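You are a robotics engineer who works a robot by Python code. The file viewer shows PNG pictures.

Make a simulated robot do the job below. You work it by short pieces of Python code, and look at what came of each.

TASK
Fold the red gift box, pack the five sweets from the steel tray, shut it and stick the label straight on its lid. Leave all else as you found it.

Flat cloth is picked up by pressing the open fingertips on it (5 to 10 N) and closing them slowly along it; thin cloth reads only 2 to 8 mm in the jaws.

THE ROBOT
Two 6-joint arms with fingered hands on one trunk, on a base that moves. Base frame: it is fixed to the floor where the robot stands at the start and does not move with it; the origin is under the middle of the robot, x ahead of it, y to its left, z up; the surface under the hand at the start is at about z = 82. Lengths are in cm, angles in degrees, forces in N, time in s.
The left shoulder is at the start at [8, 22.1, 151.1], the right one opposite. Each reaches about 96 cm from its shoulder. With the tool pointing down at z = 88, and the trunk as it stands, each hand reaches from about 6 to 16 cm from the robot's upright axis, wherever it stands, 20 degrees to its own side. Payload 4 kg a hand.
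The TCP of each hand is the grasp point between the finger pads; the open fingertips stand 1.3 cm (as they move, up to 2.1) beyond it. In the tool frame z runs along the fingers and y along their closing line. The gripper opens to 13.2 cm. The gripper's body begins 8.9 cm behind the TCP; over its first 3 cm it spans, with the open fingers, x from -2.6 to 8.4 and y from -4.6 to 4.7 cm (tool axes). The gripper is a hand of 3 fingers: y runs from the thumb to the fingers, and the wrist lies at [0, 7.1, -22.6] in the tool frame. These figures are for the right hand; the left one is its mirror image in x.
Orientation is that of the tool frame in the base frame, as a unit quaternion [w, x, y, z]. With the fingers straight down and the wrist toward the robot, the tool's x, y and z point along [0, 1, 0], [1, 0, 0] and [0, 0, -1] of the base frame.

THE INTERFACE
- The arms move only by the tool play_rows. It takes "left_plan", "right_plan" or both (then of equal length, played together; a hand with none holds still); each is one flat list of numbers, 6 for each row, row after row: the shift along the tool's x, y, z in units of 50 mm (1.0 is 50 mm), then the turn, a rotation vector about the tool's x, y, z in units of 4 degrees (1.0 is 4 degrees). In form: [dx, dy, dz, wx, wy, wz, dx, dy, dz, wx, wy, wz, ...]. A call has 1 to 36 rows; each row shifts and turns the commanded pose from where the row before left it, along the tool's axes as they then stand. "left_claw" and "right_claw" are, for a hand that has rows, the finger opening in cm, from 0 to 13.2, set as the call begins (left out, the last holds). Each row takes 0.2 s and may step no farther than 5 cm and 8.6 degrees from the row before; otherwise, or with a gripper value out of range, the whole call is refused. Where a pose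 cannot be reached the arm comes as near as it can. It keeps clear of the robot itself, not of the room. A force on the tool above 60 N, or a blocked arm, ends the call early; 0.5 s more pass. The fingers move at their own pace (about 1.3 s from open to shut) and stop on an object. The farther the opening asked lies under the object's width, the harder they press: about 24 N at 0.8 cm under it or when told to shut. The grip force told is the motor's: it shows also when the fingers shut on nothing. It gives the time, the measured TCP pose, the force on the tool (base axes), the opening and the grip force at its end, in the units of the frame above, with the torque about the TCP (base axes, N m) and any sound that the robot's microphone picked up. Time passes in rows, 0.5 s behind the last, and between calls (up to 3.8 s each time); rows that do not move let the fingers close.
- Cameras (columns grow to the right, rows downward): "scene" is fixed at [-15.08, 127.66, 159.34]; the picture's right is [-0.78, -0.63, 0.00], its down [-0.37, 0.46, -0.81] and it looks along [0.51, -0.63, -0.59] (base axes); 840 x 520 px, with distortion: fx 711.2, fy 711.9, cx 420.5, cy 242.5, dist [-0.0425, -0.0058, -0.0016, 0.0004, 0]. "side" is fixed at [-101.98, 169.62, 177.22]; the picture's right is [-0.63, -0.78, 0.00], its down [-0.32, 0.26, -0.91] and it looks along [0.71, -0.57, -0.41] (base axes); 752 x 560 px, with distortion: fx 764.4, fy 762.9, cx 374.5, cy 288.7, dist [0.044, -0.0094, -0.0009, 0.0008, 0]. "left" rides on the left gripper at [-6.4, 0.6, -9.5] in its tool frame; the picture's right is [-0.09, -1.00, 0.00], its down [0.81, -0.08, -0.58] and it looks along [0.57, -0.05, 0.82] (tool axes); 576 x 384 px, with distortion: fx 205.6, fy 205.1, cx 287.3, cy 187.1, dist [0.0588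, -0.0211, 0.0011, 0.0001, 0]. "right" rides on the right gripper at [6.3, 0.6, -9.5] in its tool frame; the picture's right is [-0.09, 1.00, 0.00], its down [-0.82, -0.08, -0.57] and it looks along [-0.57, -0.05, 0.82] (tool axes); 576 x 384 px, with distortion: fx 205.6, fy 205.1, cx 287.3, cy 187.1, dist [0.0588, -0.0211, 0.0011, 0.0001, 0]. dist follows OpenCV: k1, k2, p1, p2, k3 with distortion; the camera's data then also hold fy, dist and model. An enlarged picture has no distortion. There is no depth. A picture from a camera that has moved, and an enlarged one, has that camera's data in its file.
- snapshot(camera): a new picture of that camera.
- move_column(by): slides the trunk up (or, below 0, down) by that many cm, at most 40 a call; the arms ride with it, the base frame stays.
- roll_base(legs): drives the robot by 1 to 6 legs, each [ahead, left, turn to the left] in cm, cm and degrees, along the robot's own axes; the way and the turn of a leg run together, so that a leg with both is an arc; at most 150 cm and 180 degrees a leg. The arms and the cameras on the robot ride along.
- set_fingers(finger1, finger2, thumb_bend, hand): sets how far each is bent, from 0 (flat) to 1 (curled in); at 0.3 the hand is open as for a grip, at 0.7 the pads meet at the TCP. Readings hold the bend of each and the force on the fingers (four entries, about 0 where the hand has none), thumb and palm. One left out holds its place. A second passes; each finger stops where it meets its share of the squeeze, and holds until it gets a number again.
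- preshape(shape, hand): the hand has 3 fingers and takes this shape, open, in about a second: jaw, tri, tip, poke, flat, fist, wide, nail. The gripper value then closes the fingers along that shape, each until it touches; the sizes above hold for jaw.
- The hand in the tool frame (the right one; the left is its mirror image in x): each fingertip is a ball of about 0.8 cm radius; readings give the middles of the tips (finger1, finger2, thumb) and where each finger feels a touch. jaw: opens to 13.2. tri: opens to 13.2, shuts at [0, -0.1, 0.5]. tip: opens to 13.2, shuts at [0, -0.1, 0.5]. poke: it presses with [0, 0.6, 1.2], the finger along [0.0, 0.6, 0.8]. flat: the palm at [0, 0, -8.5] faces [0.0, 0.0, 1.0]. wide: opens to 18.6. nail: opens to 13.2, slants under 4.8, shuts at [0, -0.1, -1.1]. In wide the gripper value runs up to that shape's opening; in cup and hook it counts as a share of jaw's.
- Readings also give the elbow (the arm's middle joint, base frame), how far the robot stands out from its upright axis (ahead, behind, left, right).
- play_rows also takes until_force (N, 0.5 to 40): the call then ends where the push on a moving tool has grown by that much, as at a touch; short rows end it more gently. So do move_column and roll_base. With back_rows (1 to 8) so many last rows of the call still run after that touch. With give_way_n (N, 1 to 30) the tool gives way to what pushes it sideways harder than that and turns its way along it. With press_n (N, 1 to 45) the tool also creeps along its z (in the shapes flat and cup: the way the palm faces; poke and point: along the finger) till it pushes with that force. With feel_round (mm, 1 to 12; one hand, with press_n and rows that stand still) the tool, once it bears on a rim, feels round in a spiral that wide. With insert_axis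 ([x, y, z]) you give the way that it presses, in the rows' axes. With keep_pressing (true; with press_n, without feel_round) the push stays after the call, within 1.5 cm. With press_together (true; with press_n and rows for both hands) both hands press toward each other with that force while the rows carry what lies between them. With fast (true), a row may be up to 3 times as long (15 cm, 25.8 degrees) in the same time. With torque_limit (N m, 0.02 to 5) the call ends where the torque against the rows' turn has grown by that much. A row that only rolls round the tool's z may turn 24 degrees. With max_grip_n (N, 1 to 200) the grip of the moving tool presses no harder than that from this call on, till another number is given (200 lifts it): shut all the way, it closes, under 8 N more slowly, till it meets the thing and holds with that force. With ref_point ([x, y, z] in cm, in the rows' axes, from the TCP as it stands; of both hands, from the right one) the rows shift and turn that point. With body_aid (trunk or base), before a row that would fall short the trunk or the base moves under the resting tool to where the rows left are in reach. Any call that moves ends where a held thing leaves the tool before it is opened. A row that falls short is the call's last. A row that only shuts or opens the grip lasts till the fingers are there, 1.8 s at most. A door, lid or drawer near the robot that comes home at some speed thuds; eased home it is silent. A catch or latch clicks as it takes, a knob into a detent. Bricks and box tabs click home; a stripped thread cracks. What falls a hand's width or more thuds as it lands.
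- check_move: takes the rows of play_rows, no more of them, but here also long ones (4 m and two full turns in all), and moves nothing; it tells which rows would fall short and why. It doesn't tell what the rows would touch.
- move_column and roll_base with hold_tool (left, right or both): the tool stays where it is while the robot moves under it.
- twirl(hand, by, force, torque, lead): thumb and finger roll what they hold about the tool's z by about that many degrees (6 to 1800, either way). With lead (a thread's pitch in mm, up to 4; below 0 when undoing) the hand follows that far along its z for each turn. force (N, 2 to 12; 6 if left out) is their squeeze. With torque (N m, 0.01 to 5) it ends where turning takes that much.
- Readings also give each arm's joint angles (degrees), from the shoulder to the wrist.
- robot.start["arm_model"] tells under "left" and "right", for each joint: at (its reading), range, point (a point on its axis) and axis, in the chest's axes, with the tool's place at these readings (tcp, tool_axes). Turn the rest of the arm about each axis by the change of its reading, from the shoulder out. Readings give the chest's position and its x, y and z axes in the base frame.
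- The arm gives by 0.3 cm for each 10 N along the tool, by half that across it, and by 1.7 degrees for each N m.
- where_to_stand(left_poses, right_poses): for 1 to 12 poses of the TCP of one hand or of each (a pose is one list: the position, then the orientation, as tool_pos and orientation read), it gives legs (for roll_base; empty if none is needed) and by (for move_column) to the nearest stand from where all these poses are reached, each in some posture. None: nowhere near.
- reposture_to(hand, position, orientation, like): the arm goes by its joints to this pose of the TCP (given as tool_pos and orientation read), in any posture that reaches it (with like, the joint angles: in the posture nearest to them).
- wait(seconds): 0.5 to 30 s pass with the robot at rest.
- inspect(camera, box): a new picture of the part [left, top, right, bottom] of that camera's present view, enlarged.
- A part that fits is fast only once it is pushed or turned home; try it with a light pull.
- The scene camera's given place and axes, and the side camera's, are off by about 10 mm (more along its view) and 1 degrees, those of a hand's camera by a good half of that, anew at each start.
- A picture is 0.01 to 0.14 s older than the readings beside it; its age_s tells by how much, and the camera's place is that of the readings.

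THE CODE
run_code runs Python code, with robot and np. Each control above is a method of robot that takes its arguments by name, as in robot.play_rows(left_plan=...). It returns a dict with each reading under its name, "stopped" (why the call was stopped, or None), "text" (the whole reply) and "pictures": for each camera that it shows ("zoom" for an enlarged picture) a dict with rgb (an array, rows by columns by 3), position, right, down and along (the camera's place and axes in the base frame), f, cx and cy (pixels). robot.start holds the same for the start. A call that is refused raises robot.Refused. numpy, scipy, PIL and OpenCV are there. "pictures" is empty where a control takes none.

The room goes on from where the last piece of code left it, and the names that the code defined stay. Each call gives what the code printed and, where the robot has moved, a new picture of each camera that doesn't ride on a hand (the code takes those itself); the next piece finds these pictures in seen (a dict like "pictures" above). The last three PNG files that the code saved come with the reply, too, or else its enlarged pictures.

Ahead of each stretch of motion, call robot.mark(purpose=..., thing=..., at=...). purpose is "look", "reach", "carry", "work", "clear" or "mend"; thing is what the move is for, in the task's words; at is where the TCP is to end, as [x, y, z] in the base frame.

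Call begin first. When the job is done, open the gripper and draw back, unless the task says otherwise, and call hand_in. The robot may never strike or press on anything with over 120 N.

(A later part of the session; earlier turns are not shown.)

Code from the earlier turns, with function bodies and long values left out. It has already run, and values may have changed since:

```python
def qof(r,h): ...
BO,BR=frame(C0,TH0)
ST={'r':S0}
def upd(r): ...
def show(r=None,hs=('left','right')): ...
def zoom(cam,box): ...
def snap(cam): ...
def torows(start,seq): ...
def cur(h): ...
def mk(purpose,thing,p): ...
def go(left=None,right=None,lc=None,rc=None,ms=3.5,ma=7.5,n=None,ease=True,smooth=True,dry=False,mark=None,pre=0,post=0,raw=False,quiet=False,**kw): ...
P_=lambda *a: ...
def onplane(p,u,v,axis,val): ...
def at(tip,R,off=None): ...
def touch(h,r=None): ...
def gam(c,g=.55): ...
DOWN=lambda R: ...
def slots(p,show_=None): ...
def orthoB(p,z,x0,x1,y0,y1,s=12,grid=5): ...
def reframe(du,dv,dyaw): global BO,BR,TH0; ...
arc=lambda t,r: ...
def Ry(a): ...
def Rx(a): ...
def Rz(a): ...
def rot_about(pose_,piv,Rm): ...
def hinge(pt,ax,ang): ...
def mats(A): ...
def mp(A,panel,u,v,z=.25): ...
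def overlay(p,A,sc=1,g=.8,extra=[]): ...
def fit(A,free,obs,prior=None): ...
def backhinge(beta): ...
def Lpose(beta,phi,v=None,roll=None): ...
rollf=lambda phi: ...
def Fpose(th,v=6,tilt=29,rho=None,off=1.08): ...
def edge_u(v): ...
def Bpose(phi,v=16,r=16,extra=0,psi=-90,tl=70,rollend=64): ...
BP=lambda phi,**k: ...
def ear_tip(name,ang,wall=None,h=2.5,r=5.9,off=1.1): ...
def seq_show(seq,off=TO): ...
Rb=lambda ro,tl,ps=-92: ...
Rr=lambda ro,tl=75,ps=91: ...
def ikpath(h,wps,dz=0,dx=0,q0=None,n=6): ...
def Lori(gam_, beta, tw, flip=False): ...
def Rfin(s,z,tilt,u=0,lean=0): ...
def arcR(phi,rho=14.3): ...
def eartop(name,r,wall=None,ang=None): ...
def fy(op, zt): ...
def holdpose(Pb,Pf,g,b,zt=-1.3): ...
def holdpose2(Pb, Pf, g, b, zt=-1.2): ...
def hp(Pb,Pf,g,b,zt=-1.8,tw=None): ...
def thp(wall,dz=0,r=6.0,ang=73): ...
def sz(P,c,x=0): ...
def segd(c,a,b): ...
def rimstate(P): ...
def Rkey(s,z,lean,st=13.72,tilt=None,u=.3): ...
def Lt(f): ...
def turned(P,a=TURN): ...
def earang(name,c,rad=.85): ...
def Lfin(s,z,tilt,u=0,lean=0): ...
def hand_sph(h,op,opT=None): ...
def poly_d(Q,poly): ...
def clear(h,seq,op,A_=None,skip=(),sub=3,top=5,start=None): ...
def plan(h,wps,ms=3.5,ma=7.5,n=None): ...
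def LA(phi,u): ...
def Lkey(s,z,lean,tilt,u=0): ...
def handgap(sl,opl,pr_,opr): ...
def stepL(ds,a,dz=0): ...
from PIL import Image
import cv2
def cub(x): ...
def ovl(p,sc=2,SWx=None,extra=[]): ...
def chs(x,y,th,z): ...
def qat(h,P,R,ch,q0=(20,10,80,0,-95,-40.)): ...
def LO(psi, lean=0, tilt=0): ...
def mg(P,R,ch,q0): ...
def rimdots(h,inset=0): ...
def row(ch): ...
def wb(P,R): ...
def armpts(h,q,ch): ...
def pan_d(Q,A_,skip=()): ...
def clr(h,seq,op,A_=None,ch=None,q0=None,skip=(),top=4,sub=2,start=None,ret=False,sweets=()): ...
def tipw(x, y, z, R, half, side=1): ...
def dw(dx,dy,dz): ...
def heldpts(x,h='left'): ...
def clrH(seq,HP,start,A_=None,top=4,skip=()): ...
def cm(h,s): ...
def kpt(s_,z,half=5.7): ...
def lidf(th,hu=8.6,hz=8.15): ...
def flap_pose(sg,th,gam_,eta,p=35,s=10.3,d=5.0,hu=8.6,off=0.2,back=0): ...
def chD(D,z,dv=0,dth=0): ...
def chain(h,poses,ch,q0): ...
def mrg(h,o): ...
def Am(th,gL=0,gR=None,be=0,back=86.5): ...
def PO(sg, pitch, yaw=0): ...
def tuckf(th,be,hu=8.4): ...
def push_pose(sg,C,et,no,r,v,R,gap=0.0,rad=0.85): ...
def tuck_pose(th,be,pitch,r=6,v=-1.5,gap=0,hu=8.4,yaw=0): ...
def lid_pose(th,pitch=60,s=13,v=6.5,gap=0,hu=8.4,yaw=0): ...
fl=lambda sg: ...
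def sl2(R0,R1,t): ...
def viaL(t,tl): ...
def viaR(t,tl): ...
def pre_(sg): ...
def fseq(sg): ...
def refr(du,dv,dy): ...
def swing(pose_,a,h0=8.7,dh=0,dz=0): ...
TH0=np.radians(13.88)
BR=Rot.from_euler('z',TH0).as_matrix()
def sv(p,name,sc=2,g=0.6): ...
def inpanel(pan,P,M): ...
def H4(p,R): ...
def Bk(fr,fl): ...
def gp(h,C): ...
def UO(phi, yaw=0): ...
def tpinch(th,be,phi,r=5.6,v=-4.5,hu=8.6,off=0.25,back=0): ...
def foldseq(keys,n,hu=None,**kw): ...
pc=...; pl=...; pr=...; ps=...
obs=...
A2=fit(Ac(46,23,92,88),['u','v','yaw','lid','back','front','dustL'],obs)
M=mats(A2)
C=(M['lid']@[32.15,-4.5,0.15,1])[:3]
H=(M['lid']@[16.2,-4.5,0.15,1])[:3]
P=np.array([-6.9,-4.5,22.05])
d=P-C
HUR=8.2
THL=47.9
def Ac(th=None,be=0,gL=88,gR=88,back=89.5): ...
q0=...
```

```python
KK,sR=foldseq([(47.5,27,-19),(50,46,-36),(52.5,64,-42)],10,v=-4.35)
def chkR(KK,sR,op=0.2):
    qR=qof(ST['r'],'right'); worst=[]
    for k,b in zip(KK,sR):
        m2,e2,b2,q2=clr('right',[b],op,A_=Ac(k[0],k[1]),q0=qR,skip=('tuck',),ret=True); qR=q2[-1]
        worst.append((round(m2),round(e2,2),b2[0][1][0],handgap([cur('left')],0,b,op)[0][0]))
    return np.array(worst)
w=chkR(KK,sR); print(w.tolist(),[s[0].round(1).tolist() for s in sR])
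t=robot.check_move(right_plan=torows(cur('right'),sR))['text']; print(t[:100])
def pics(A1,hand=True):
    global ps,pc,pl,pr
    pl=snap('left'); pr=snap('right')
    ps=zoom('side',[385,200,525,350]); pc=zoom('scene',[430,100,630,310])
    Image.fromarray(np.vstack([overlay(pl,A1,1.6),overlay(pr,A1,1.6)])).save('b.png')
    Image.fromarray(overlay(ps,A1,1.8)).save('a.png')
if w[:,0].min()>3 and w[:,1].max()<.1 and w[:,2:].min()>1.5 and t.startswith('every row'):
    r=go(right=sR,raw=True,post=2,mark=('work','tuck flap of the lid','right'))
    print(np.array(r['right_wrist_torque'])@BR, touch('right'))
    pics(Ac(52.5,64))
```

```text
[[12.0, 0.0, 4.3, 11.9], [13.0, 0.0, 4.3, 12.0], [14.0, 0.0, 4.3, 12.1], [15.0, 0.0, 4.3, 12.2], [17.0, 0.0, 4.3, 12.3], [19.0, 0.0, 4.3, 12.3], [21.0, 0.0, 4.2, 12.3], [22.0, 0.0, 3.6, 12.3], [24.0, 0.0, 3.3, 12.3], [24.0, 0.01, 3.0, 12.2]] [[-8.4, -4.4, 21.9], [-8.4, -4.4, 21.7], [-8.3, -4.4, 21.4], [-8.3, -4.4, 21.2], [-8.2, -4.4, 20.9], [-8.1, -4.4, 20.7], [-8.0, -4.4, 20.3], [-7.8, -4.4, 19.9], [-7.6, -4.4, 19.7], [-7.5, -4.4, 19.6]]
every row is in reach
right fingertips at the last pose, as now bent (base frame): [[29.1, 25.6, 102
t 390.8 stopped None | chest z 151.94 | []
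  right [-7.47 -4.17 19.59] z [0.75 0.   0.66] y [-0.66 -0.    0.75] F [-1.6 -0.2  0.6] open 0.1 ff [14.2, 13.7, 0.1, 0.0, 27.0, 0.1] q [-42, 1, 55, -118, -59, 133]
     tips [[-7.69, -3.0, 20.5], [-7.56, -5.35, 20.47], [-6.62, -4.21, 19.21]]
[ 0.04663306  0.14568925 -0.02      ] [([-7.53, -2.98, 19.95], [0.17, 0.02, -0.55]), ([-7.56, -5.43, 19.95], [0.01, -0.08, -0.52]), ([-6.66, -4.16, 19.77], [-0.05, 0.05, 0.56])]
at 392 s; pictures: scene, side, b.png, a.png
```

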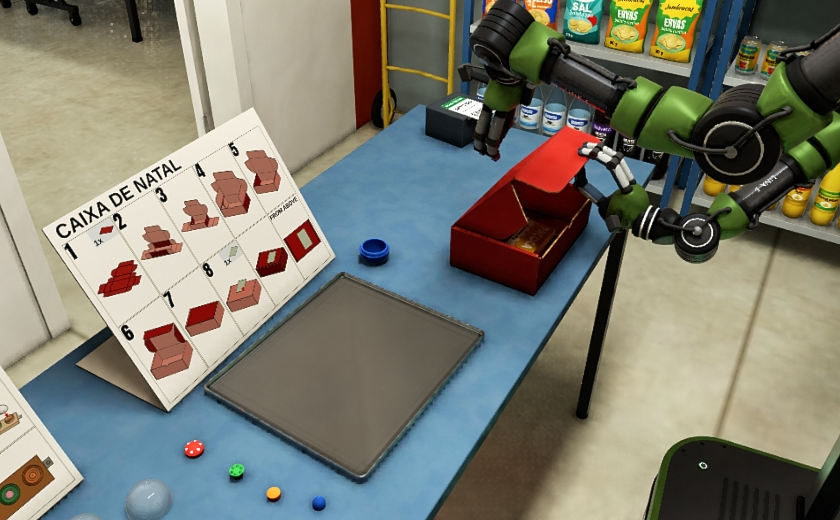

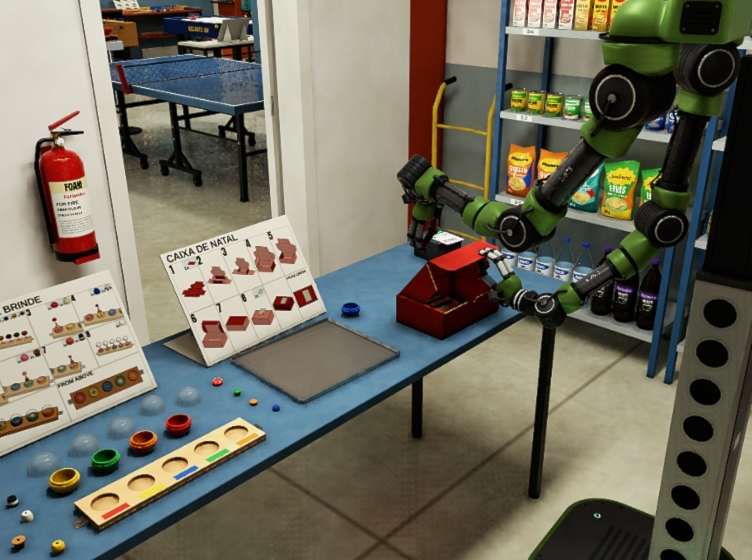

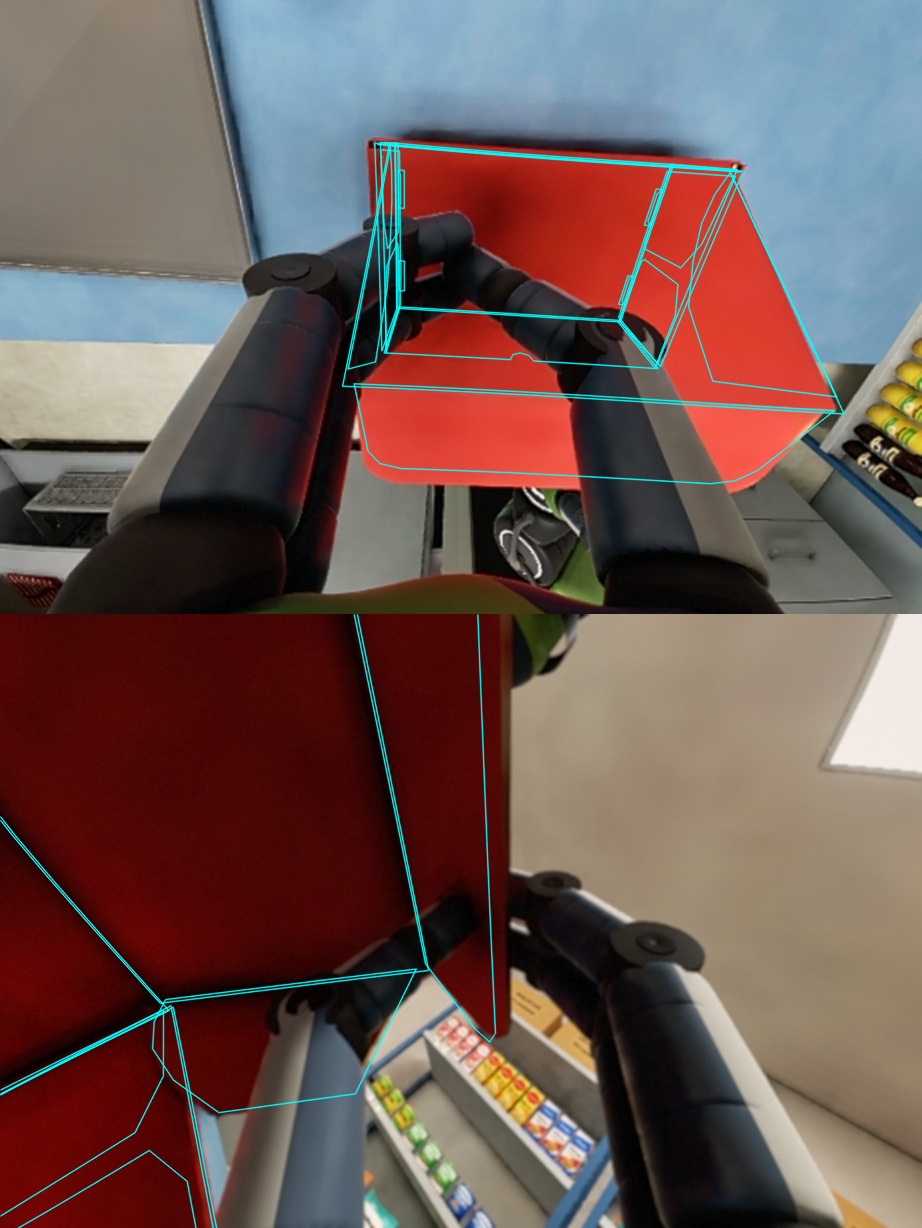

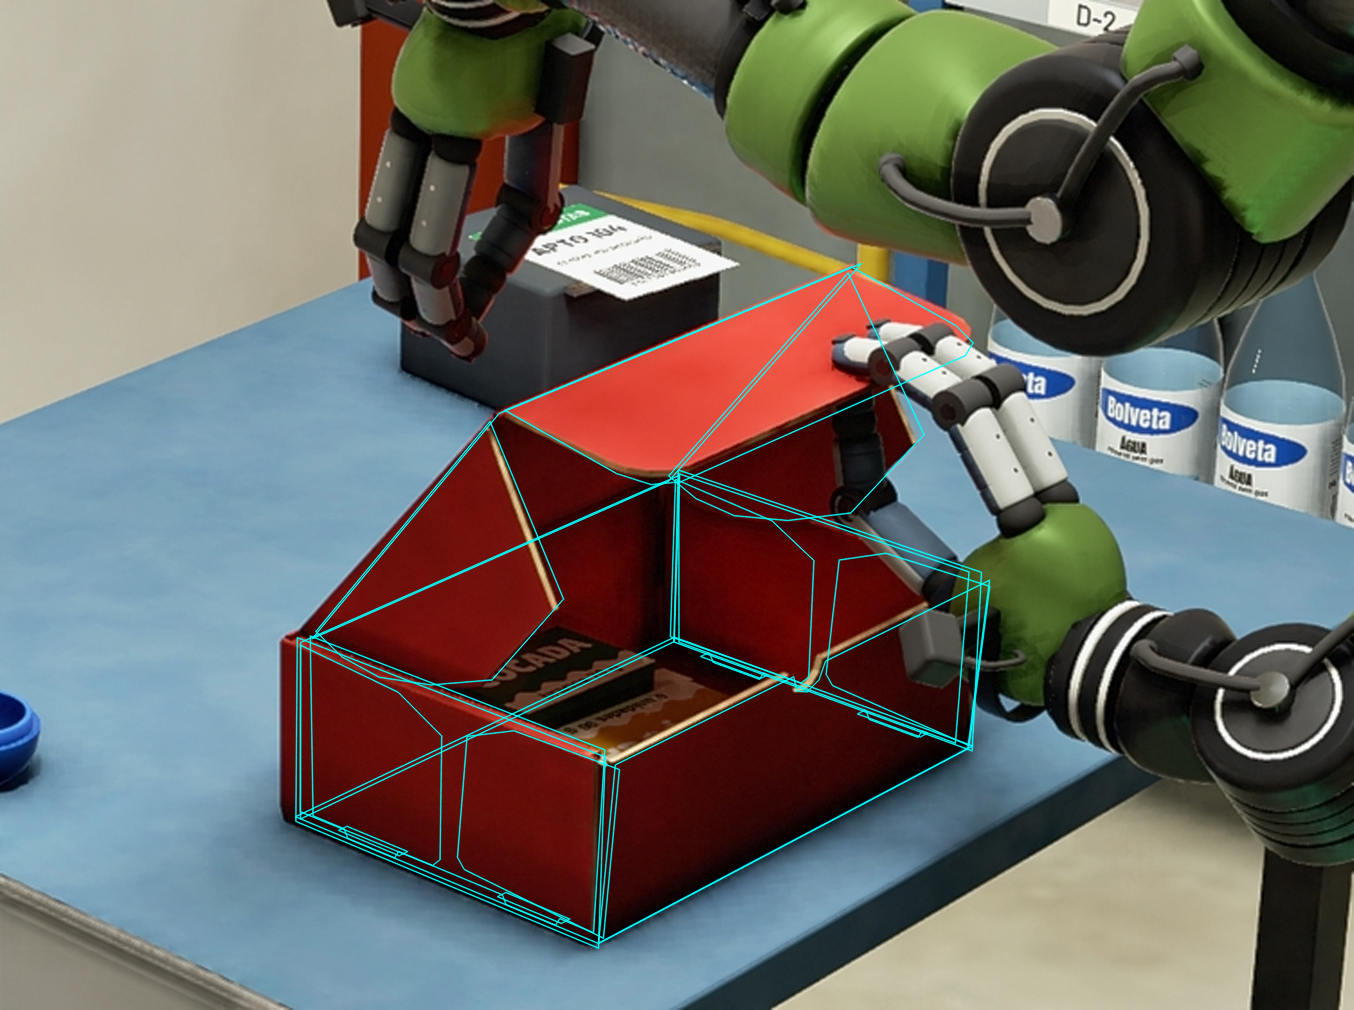

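```python
REF=[o for o in obs if o[4] in('outL','base','front') and o[1]==1.8]
def track(ref,newp,half=14,srch=45):
    out=[]
    for (p,sc,px,py,k,u,v) in ref:
        q=newp[p['cam']]
        a=cv2.resize(gam(p,.7),None,fx=sc,fy=sc,interpolation=cv2.INTER_CUBIC); b=cv2.resize(gam(q,.7),None,fx=sc,fy=sc,interpolation=cv2.INTER_CUBIC)
        x,y=int(px),int(py); T=a[y-half:y+half+1,x-half:x+half+1]; S=b[y-half-srch:y+half+srch+1,x-half-srch:x+half+srch+1]
        m=cv2.matchTemplate(S.astype(np.float32),T.astype(np.float32),cv2.TM_SQDIFF); j,i=np.unravel_index(m.argmin(),m.shape); e=np.sqrt(m.min()/T.size)
        print(p['cam'],k,u,v,(i-srch,j-srch),round(float(e),1),end=' | ')
        if e<14: out.append((q,sc,px+i-srch,py+j-srch,k,u,v))
    print(); return out
o2=track(REF,{'side':ps,'scene':pc})
o2+=[(ps,1.8,490,425,'dustL',31.4,11.6),(ps,1.8,556,607,'dustL',29,18.7),(ps,1.8,502,411,'tuck',32.15,11.1),(ps,1.8,853,268,'lid',32.15,-11.6),(pl,1.6,368,140,'outL',8.15,20.9),(pl,1.6,745,165,'outR',8.15,-20.9)]
A2=fit(Ac(51,58),['u','v','yaw','lid','back','dustL'],o2,prior={'back':1.5})
M=mats(A2); C=(M['lid']@[32.15,-4.2,0.15,1])[:3]; H=(M['lid']@[16.2,-4.2,0.15,1])[:3]
print('H',H.round(2),'C',C.round(2),'theta',180-A2['back']-A2['lid'])
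P=np.array([-7.1,-4.2,19.86]); d=P-C; print('r',np.linalg.norm(d),'tuck dir',np.degrees(np.arctan2(d[2],-d[0])))
Image.fromarray(overlay(pl,dict(A2,tuck=58),2)).save('b.png')
```

```text
side outL 8.15 20.9 (np.int64(-10), np.int64(0)) 5.5 | side outL -8.15 20.9 (np.int64(-8), np.int64(-1)) 13.0 | side base 8.15 12.6 (np.int64(-10), np.int64(0)) 5.5 | side base -8.15 12.6 (np.int64(-8), np.int64(-1)) 6.7 | side base -8.15 -12.5 (np.int64(-12), np.int64(-1)) 6.5 | side front -16.2 -12.33 (np.int64(-39), np.int64(-29)) 63.6 | side front -16.2 12.33 (np.int64(-8), np.int64(-1)) 12.3 | scene outL 8.15 20.9 (np.int64(-10), np.int64(1)) 10.4 | scene base 8.15 12.6 (np.int64(-9), np.int64(1)) 6.3 | scene base -8.15 12.6 (np.int64(-9), np.int64(0)) 7.3 | scene outL -8.15 20.9 (np.int64(-9), np.int64(-1)) 17.4 | scene front -16.2 -12.33 (np.int64(-36), np.int64(-45)) 59.9 | scene front -16.2 12.33 (np.int64(-9), np.int64(0)) 16.9 | 
{'u': 0.38, 'v': 0.2, 'yaw': 0.41, 'lid': 37.89, 'back': 90.52, 'dustL': 86.77} res mm [2.3 0.5 0.6 1.  1.7 1.4 2.6 1.4 0.8 1.6 0.5 1.2 1.1 1.9 2. ]
H [ 8.47 -3.94  8.16] C [-1.44 -4.01 20.66] theta 51.587537004302405
r 5.718198105547896 tuck dir -8.015255144179074
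at 392 s; pictures: b.png
```

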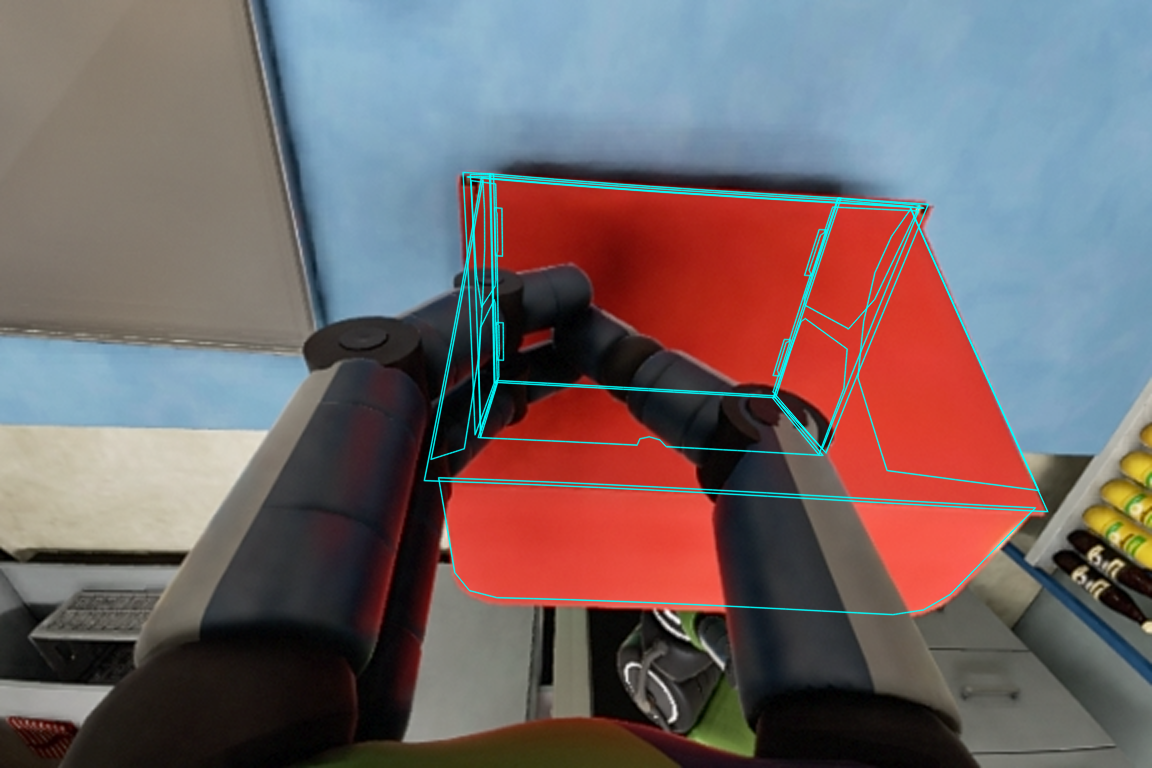

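```python
reframe(0.38,0.2,0.41); print(BO,np.degrees(TH0))
HUR=8.1; THL=51.6
A=dict(A2,u=0,v=0,yaw=0,tuck=58)
def Ac(th=None,be=0,gL=87,gR=88,back=90.3): return Am(THL if th is None else th,gL,gR,be,back)
SLD,VLD=8.5,3.0
tgt=lid_pose(THL,84,SLD,VLD,0.0,HUR); pre_=lid_pose(THL,84,SLD,VLD,1.3,HUR)
print(cur('left')[0].round(1),pre_[0].round(2),tgt[0].round(2))
sL=plan('left',[pre_,tgt],ms=2.0)
m,e,b,qs=clr('left',sL,0,A_=Ac(THL,58),start=cur('left'),ret=True); print(len(sL),m,e,b,min(handgap(sL,0,cur('right'),0.2)))
KK,sR=foldseq([(51.6,58,-42),(51.6,80,-28),(51.6,105,-12)],12,v=-4.35,r=5.7)
print('cur',cur('right')[0].round(2),'model',tpinch(51.6,58,-42,hu=HUR,v=-4.35,r=5.7)[0].round(2))
w=chkR(KK,sR); print(w.tolist(),[handgap([tgt],0,s,0.2)[0][0] for s in sR])
if m>5 and e<.1 and b[0][1][0]>-0.4 and b[1][1][0]>1:
    r=go(left=sL,raw=True,post=2,mark=('reach','lid of the gift box','left'))
    show(r,['right']); print(np.array(r['right_wrist_torque'])@BR, touch('left'))
```

```text
[36.76884614 29.78009868 81.94      ] 6.849199657207817
[ 4.6  6.7 21.8] [ 5.76  3.   16.84] [ 4.74  3.   16.03]
6 23.333850475357835 0.004207429617303382 [('lid', (-0.0, 'ftip', 5.5)), ('tuck', (3.6, 'fprox', 5.5)), ('dustL', (4.2, 'fprox', 5.5)), ('back', (6.9, 'ftip', 5.5))] (9.7, 'tprox', 'ttip')
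cur [-7.94 -4.49 19.61] model [-8.   -4.35 19.94]
[[23.0, 0.0, 3.5, 12.2], [22.0, 0.0, 3.4, 12.2], [21.0, 0.0, 3.2, 12.2], [20.0, 0.0, 3.0, 12.2], [19.0, 0.0, 2.8, 12.2], [18.0, 0.0, 2.6, 12.2], [17.0, 0.0, 2.3, 12.1], [17.0, 0.0, 2.1, 12.0], [16.0, 0.0, 2.0, 11.9], [16.0, 0.0, 1.8, 11.8], [16.0, 0.0, 1.8, 11.7], [16.0, 0.0, 1.7, 11.6]] [9.6, 9.6, 9.6, 9.6, 9.5, 9.5, 9.4, 9.2, 8.9, 8.6, 8.4, 8.3]
t 394.1 stopped None | chest z 151.94 | []
  left [ 4.62  2.94 16.19] z [ 0.11  0.01 -0.99] y [-0.    1.    0.01] F [ 2.2 -0.1  1. ] open 0.01 ff [0.0, 0.0, 0.0, 0.0, 0.0, 0.0] q [-14, 31, 63, 39, -84, 94]
     tips [[5.79, 3.36, 15.89], [3.46, 3.19, 15.55], [4.65, 2.68, 16.01]]
t 394.1 stopped None | chest z 151.94 | []
  right [-7.85 -4.31 19.57] z [ 0.75 -0.    0.66] y [-0.66  0.    0.75] F [-1.1 -0.5 -0.2] open 0.13 ff [15.8, 13.7, 0.0, 0.0, 29.2, 0.1] q [-42, 1, 55, -118, -59, 133]
     tips [[-8.06, -3.14, 20.48], [-7.95, -5.49, 20.45], [-7.0, -4.36, 19.19]]
[-0.01228553  0.23312886  0.03      ] None
at 394 s; pictures: scene, side
```

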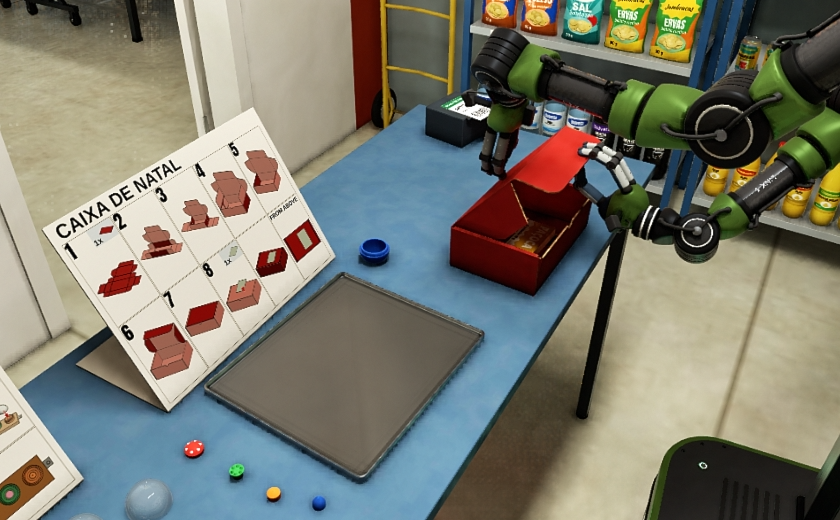

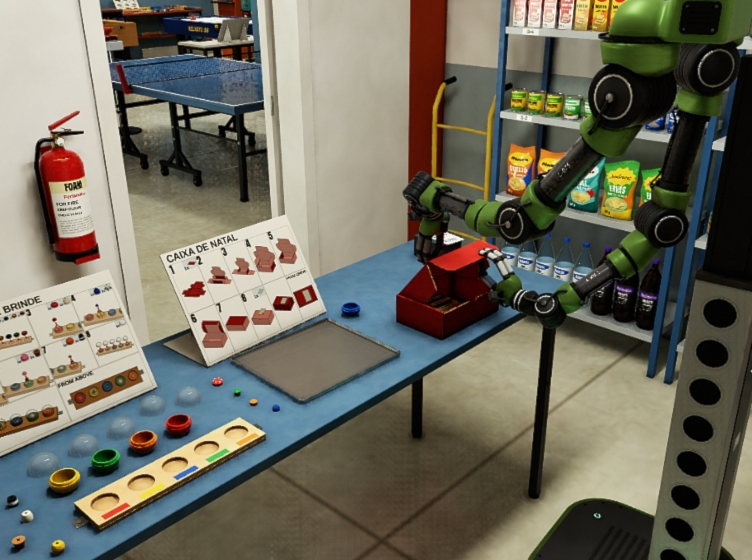

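```python
KK,sR=foldseq([(51.4,60,-42),(51.4,81,-28),(51.5,105,-12)],12,v=-4.4,r=5.7)
w=chkR(KK,sR); print([s[0].round(1).tolist() for s in sR])
t=robot.check_move(right_plan=torows(cur('right'),sR))['text']; print(t[:60])
if w[:,0].min()>3 and w[:,1].max()<.1 and w[:,2:].min()>1.4 and t.startswith('every row'):
    r=go(right=sR,raw=True,post=3,max_grip_n=8,mark=('work','tuck flap of the lid','right'))
    show(r,['left'])
    print(np.array(r['right_wrist_torque'])@BR, touch('right'))
    pics(Ac(51.5,105))
```

```text
[[-8.0, -4.4, 19.5], [-7.9, -4.4, 19.1], [-7.8, -4.4, 18.7], [-7.6, -4.4, 18.3], [-7.4, -4.4, 18.0], [-7.2, -4.4, 17.6], [-7.0, -4.4, 17.3], [-6.7, -4.4, 17.0], [-6.4, -4.4, 16.7], [-6.1, -4.4, 16.5], [-5.8, -4.4, 16.3], [-5.7, -4.4, 16.2]]
every row is in reach
right fingertips at the last pose, as 
t 399.5 stopped None | chest z 151.94 | []
  right [-6.05 -4.45 16.58] z [0.98 0.   0.22] y [-0.22 -0.    0.98] F [-7.5 -2.2  3.8] open 0.22 ff [9.0, 7.5, 0.1, 0.0, 9.0, 0.0] q [-42, -8, 81, -68, -46, 88]
     tips [[-5.91, -3.22, 17.24], [-5.8, -5.68, 17.23], [-5.36, -4.45, 15.53]]
t 399.5 stopped None | chest z 151.94 | []
  left [ 4.66  2.91 16.47] z [ 0.11  0.01 -0.99] y [-0.    1.    0.01] F [3.8 1.5 2.5] open 0.01 ff [0.1, 10.0, 0.0, 0.0, 0.1, 0.0] q [-14, 31, 63, 39, -84, 94]
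     tips [[5.83, 3.34, 16.18], [3.5, 3.17, 15.83], [4.69, 2.66, 16.29]]
[ 0.04087886 -0.24663519  0.05      ] [([-5.06, -2.91, 17.15], [0.85, 0.31, -0.09]), ([-5.07, -5.24, 17.15], [0.72, 0.44, -0.08]), ([-5.98, -4.46, 15.93], [-0.62, -0.01, 0.4])]
at 400 s; pictures: scene, side, b.png, a.png
```

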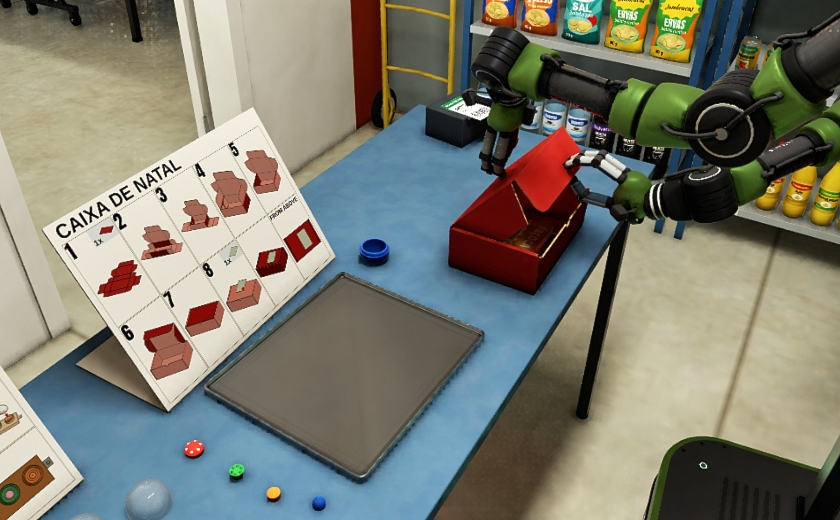

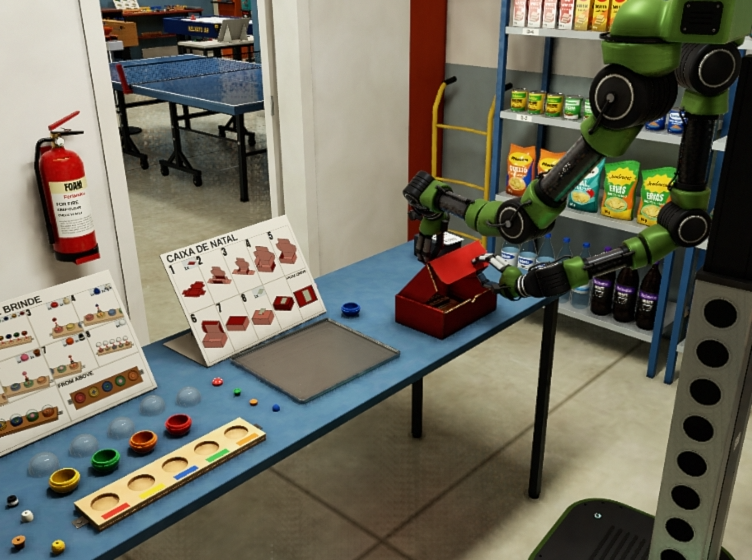

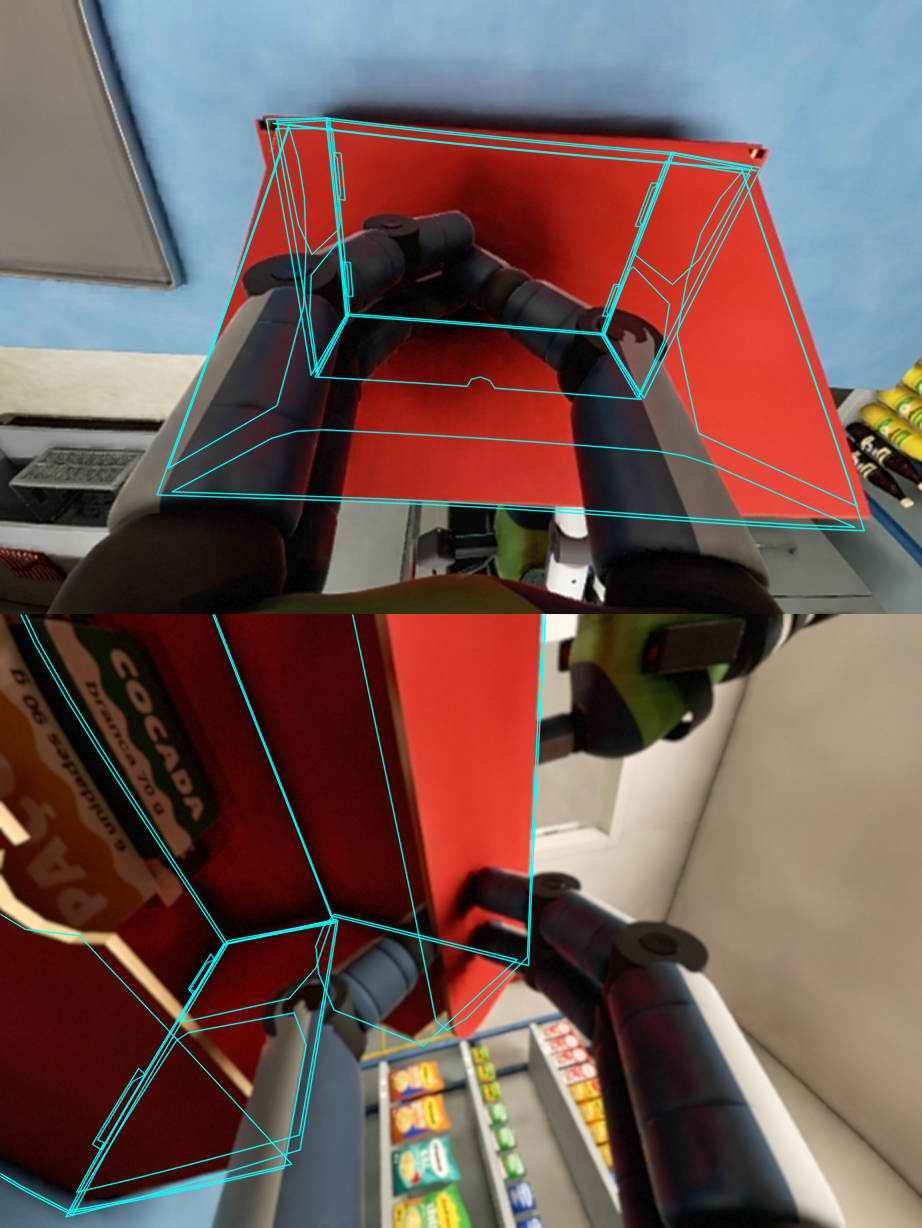

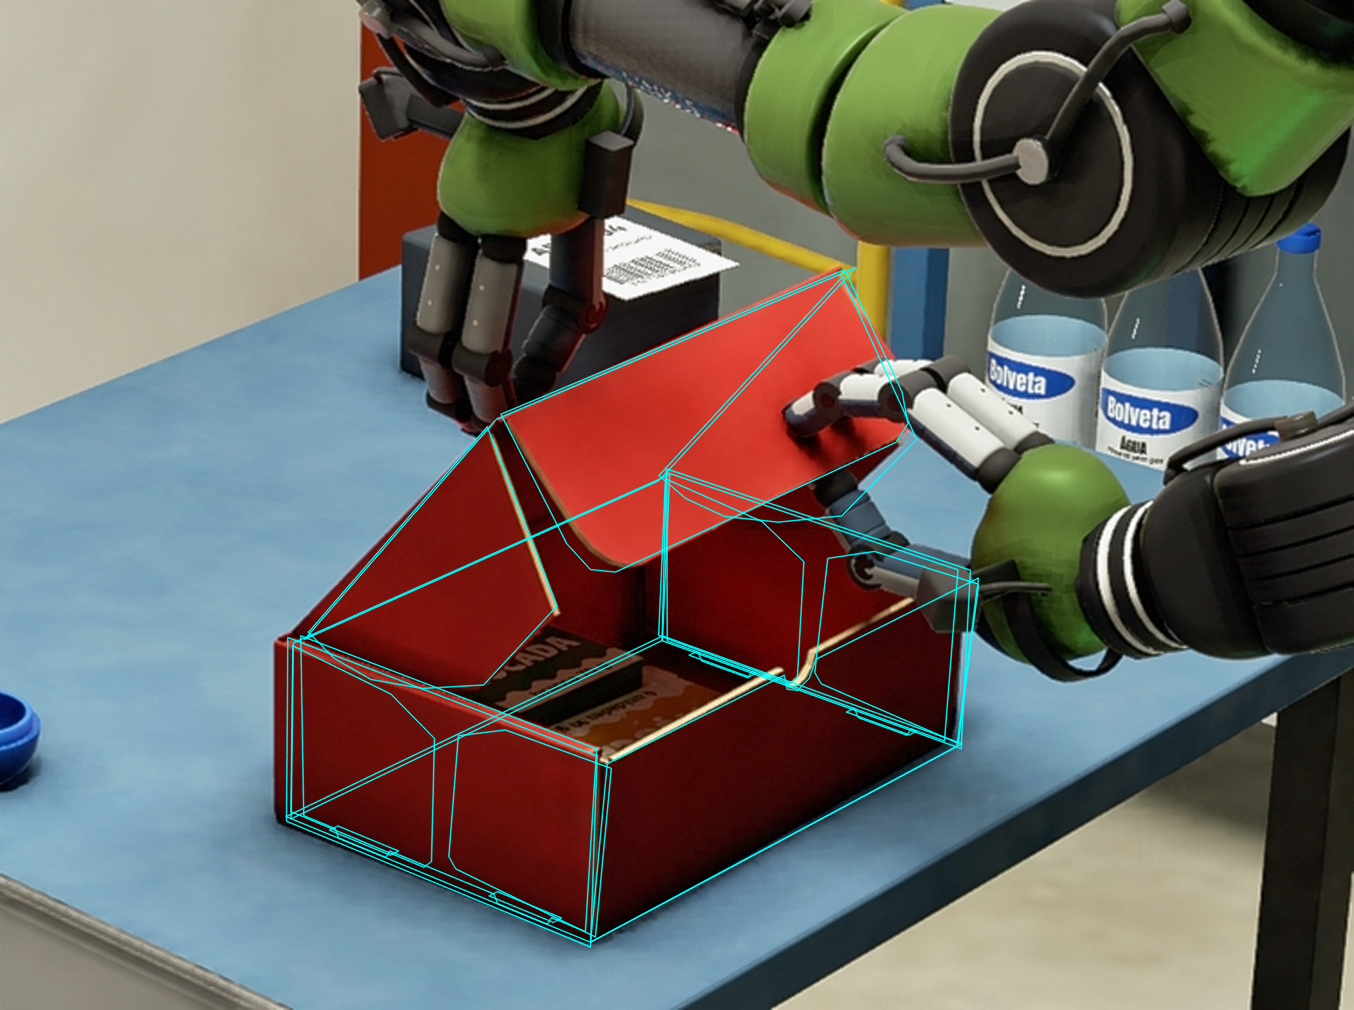

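```python
mk('work','tuck flap of the lid',cur('right')[0])
r=upd(robot.set_fingers(thumb_bend=0.58,hand='right'))
show(r); print(r['right_bend'],r['right_fingertips'],np.array(r['right_wrist_torque'])@BR, touch('right'),touch('left'))
pics(Ac(51.5,98))
sv(ps,'c.png',1.8,.7)
o2=track(REF,{'side':ps,'scene':pc})
```

```text
t 400.5 stopped None | chest z 151.95 | []
  left [ 4.64  2.93 16.44] z [ 0.11  0.01 -0.99] y [-0.    1.    0.01] F [3.2 1.5 2.7] open 0.01 ff [0.0, 0.0, 0.0, 0.1, 0.0, 0.1] q [-14, 31, 63, 39, -84, 94]
     tips [[5.81, 3.35, 16.15], [3.48, 3.18, 15.8], [4.67, 2.67, 16.26]]
  right [-5.9  -4.38 16.59] z [ 0.98 -0.    0.21] y [-0.21 -0.    0.98] F [-3.5 -0.4  1.3] open 1.44 ff [2.0, 1.8, 0.0, 0.1, 0.0, 0.0] q [-42, -8, 81, -68, -46, 88]
     tips [[-5.67, -3.17, 17.49], [-5.7, -5.49, 17.22], [-5.06, -4.44, 14.73]]
[0.71, 0.71, 0.63] [[1.21, 0.83, 0.42], [-1.11, 0.57, 0.33], [-0.06, -2.0, 0.43]] [ 0.02740077 -0.02343497  0.03      ] [([-5.01, -2.97, 17.07], [0.65, 0.2, -0.42]), ([-4.93, -5.27, 17.02], [0.77, 0.22, -0.2]), None] None
side outL 8.15 20.9 (np.int64(-17), np.int64(2)) 10.1 | side outL -8.15 20.9 (np.int64(-6), np.int64(-3)) 27.0 | side base 8.15 12.6 (np.int64(-16), np.int64(2)) 7.6 | side base -8.15 12.6 (np.int64(-6), np.int64(-4)) 8.8 | side base -8.15 -12.5 (np.int64(-26), np.int64(-10)) 7.5 | side front -16.2 -12.33 (np.int64(-45), np.int64(-14)) 66.8 | side front -16.2 12.33 (np.int64(-7), np.int64(-3)) 29.9 | scene outL 8.15 20.9 (np.int64(-16), np.int64(4)) 10.7 | scene base 8.15 12.6 (np.int64(-15), np.int64(4)) 9.9 | scene base -8.15 12.6 (np.int64(-9), np.int64(-4)) 9.8 | scene outL -8.15 20.9 (np.int64(-9), np.int64(-4)) 15.6 | scene front -16.2 -12.33 (np.int64(-30), np.int64(-9)) 28.5 | scene front -16.2 12.33 (np.int64(-9),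 np.int64(-5)) 20.5 |
at 400 s; pictures: scene, side, b.png, a.png, c.png
```

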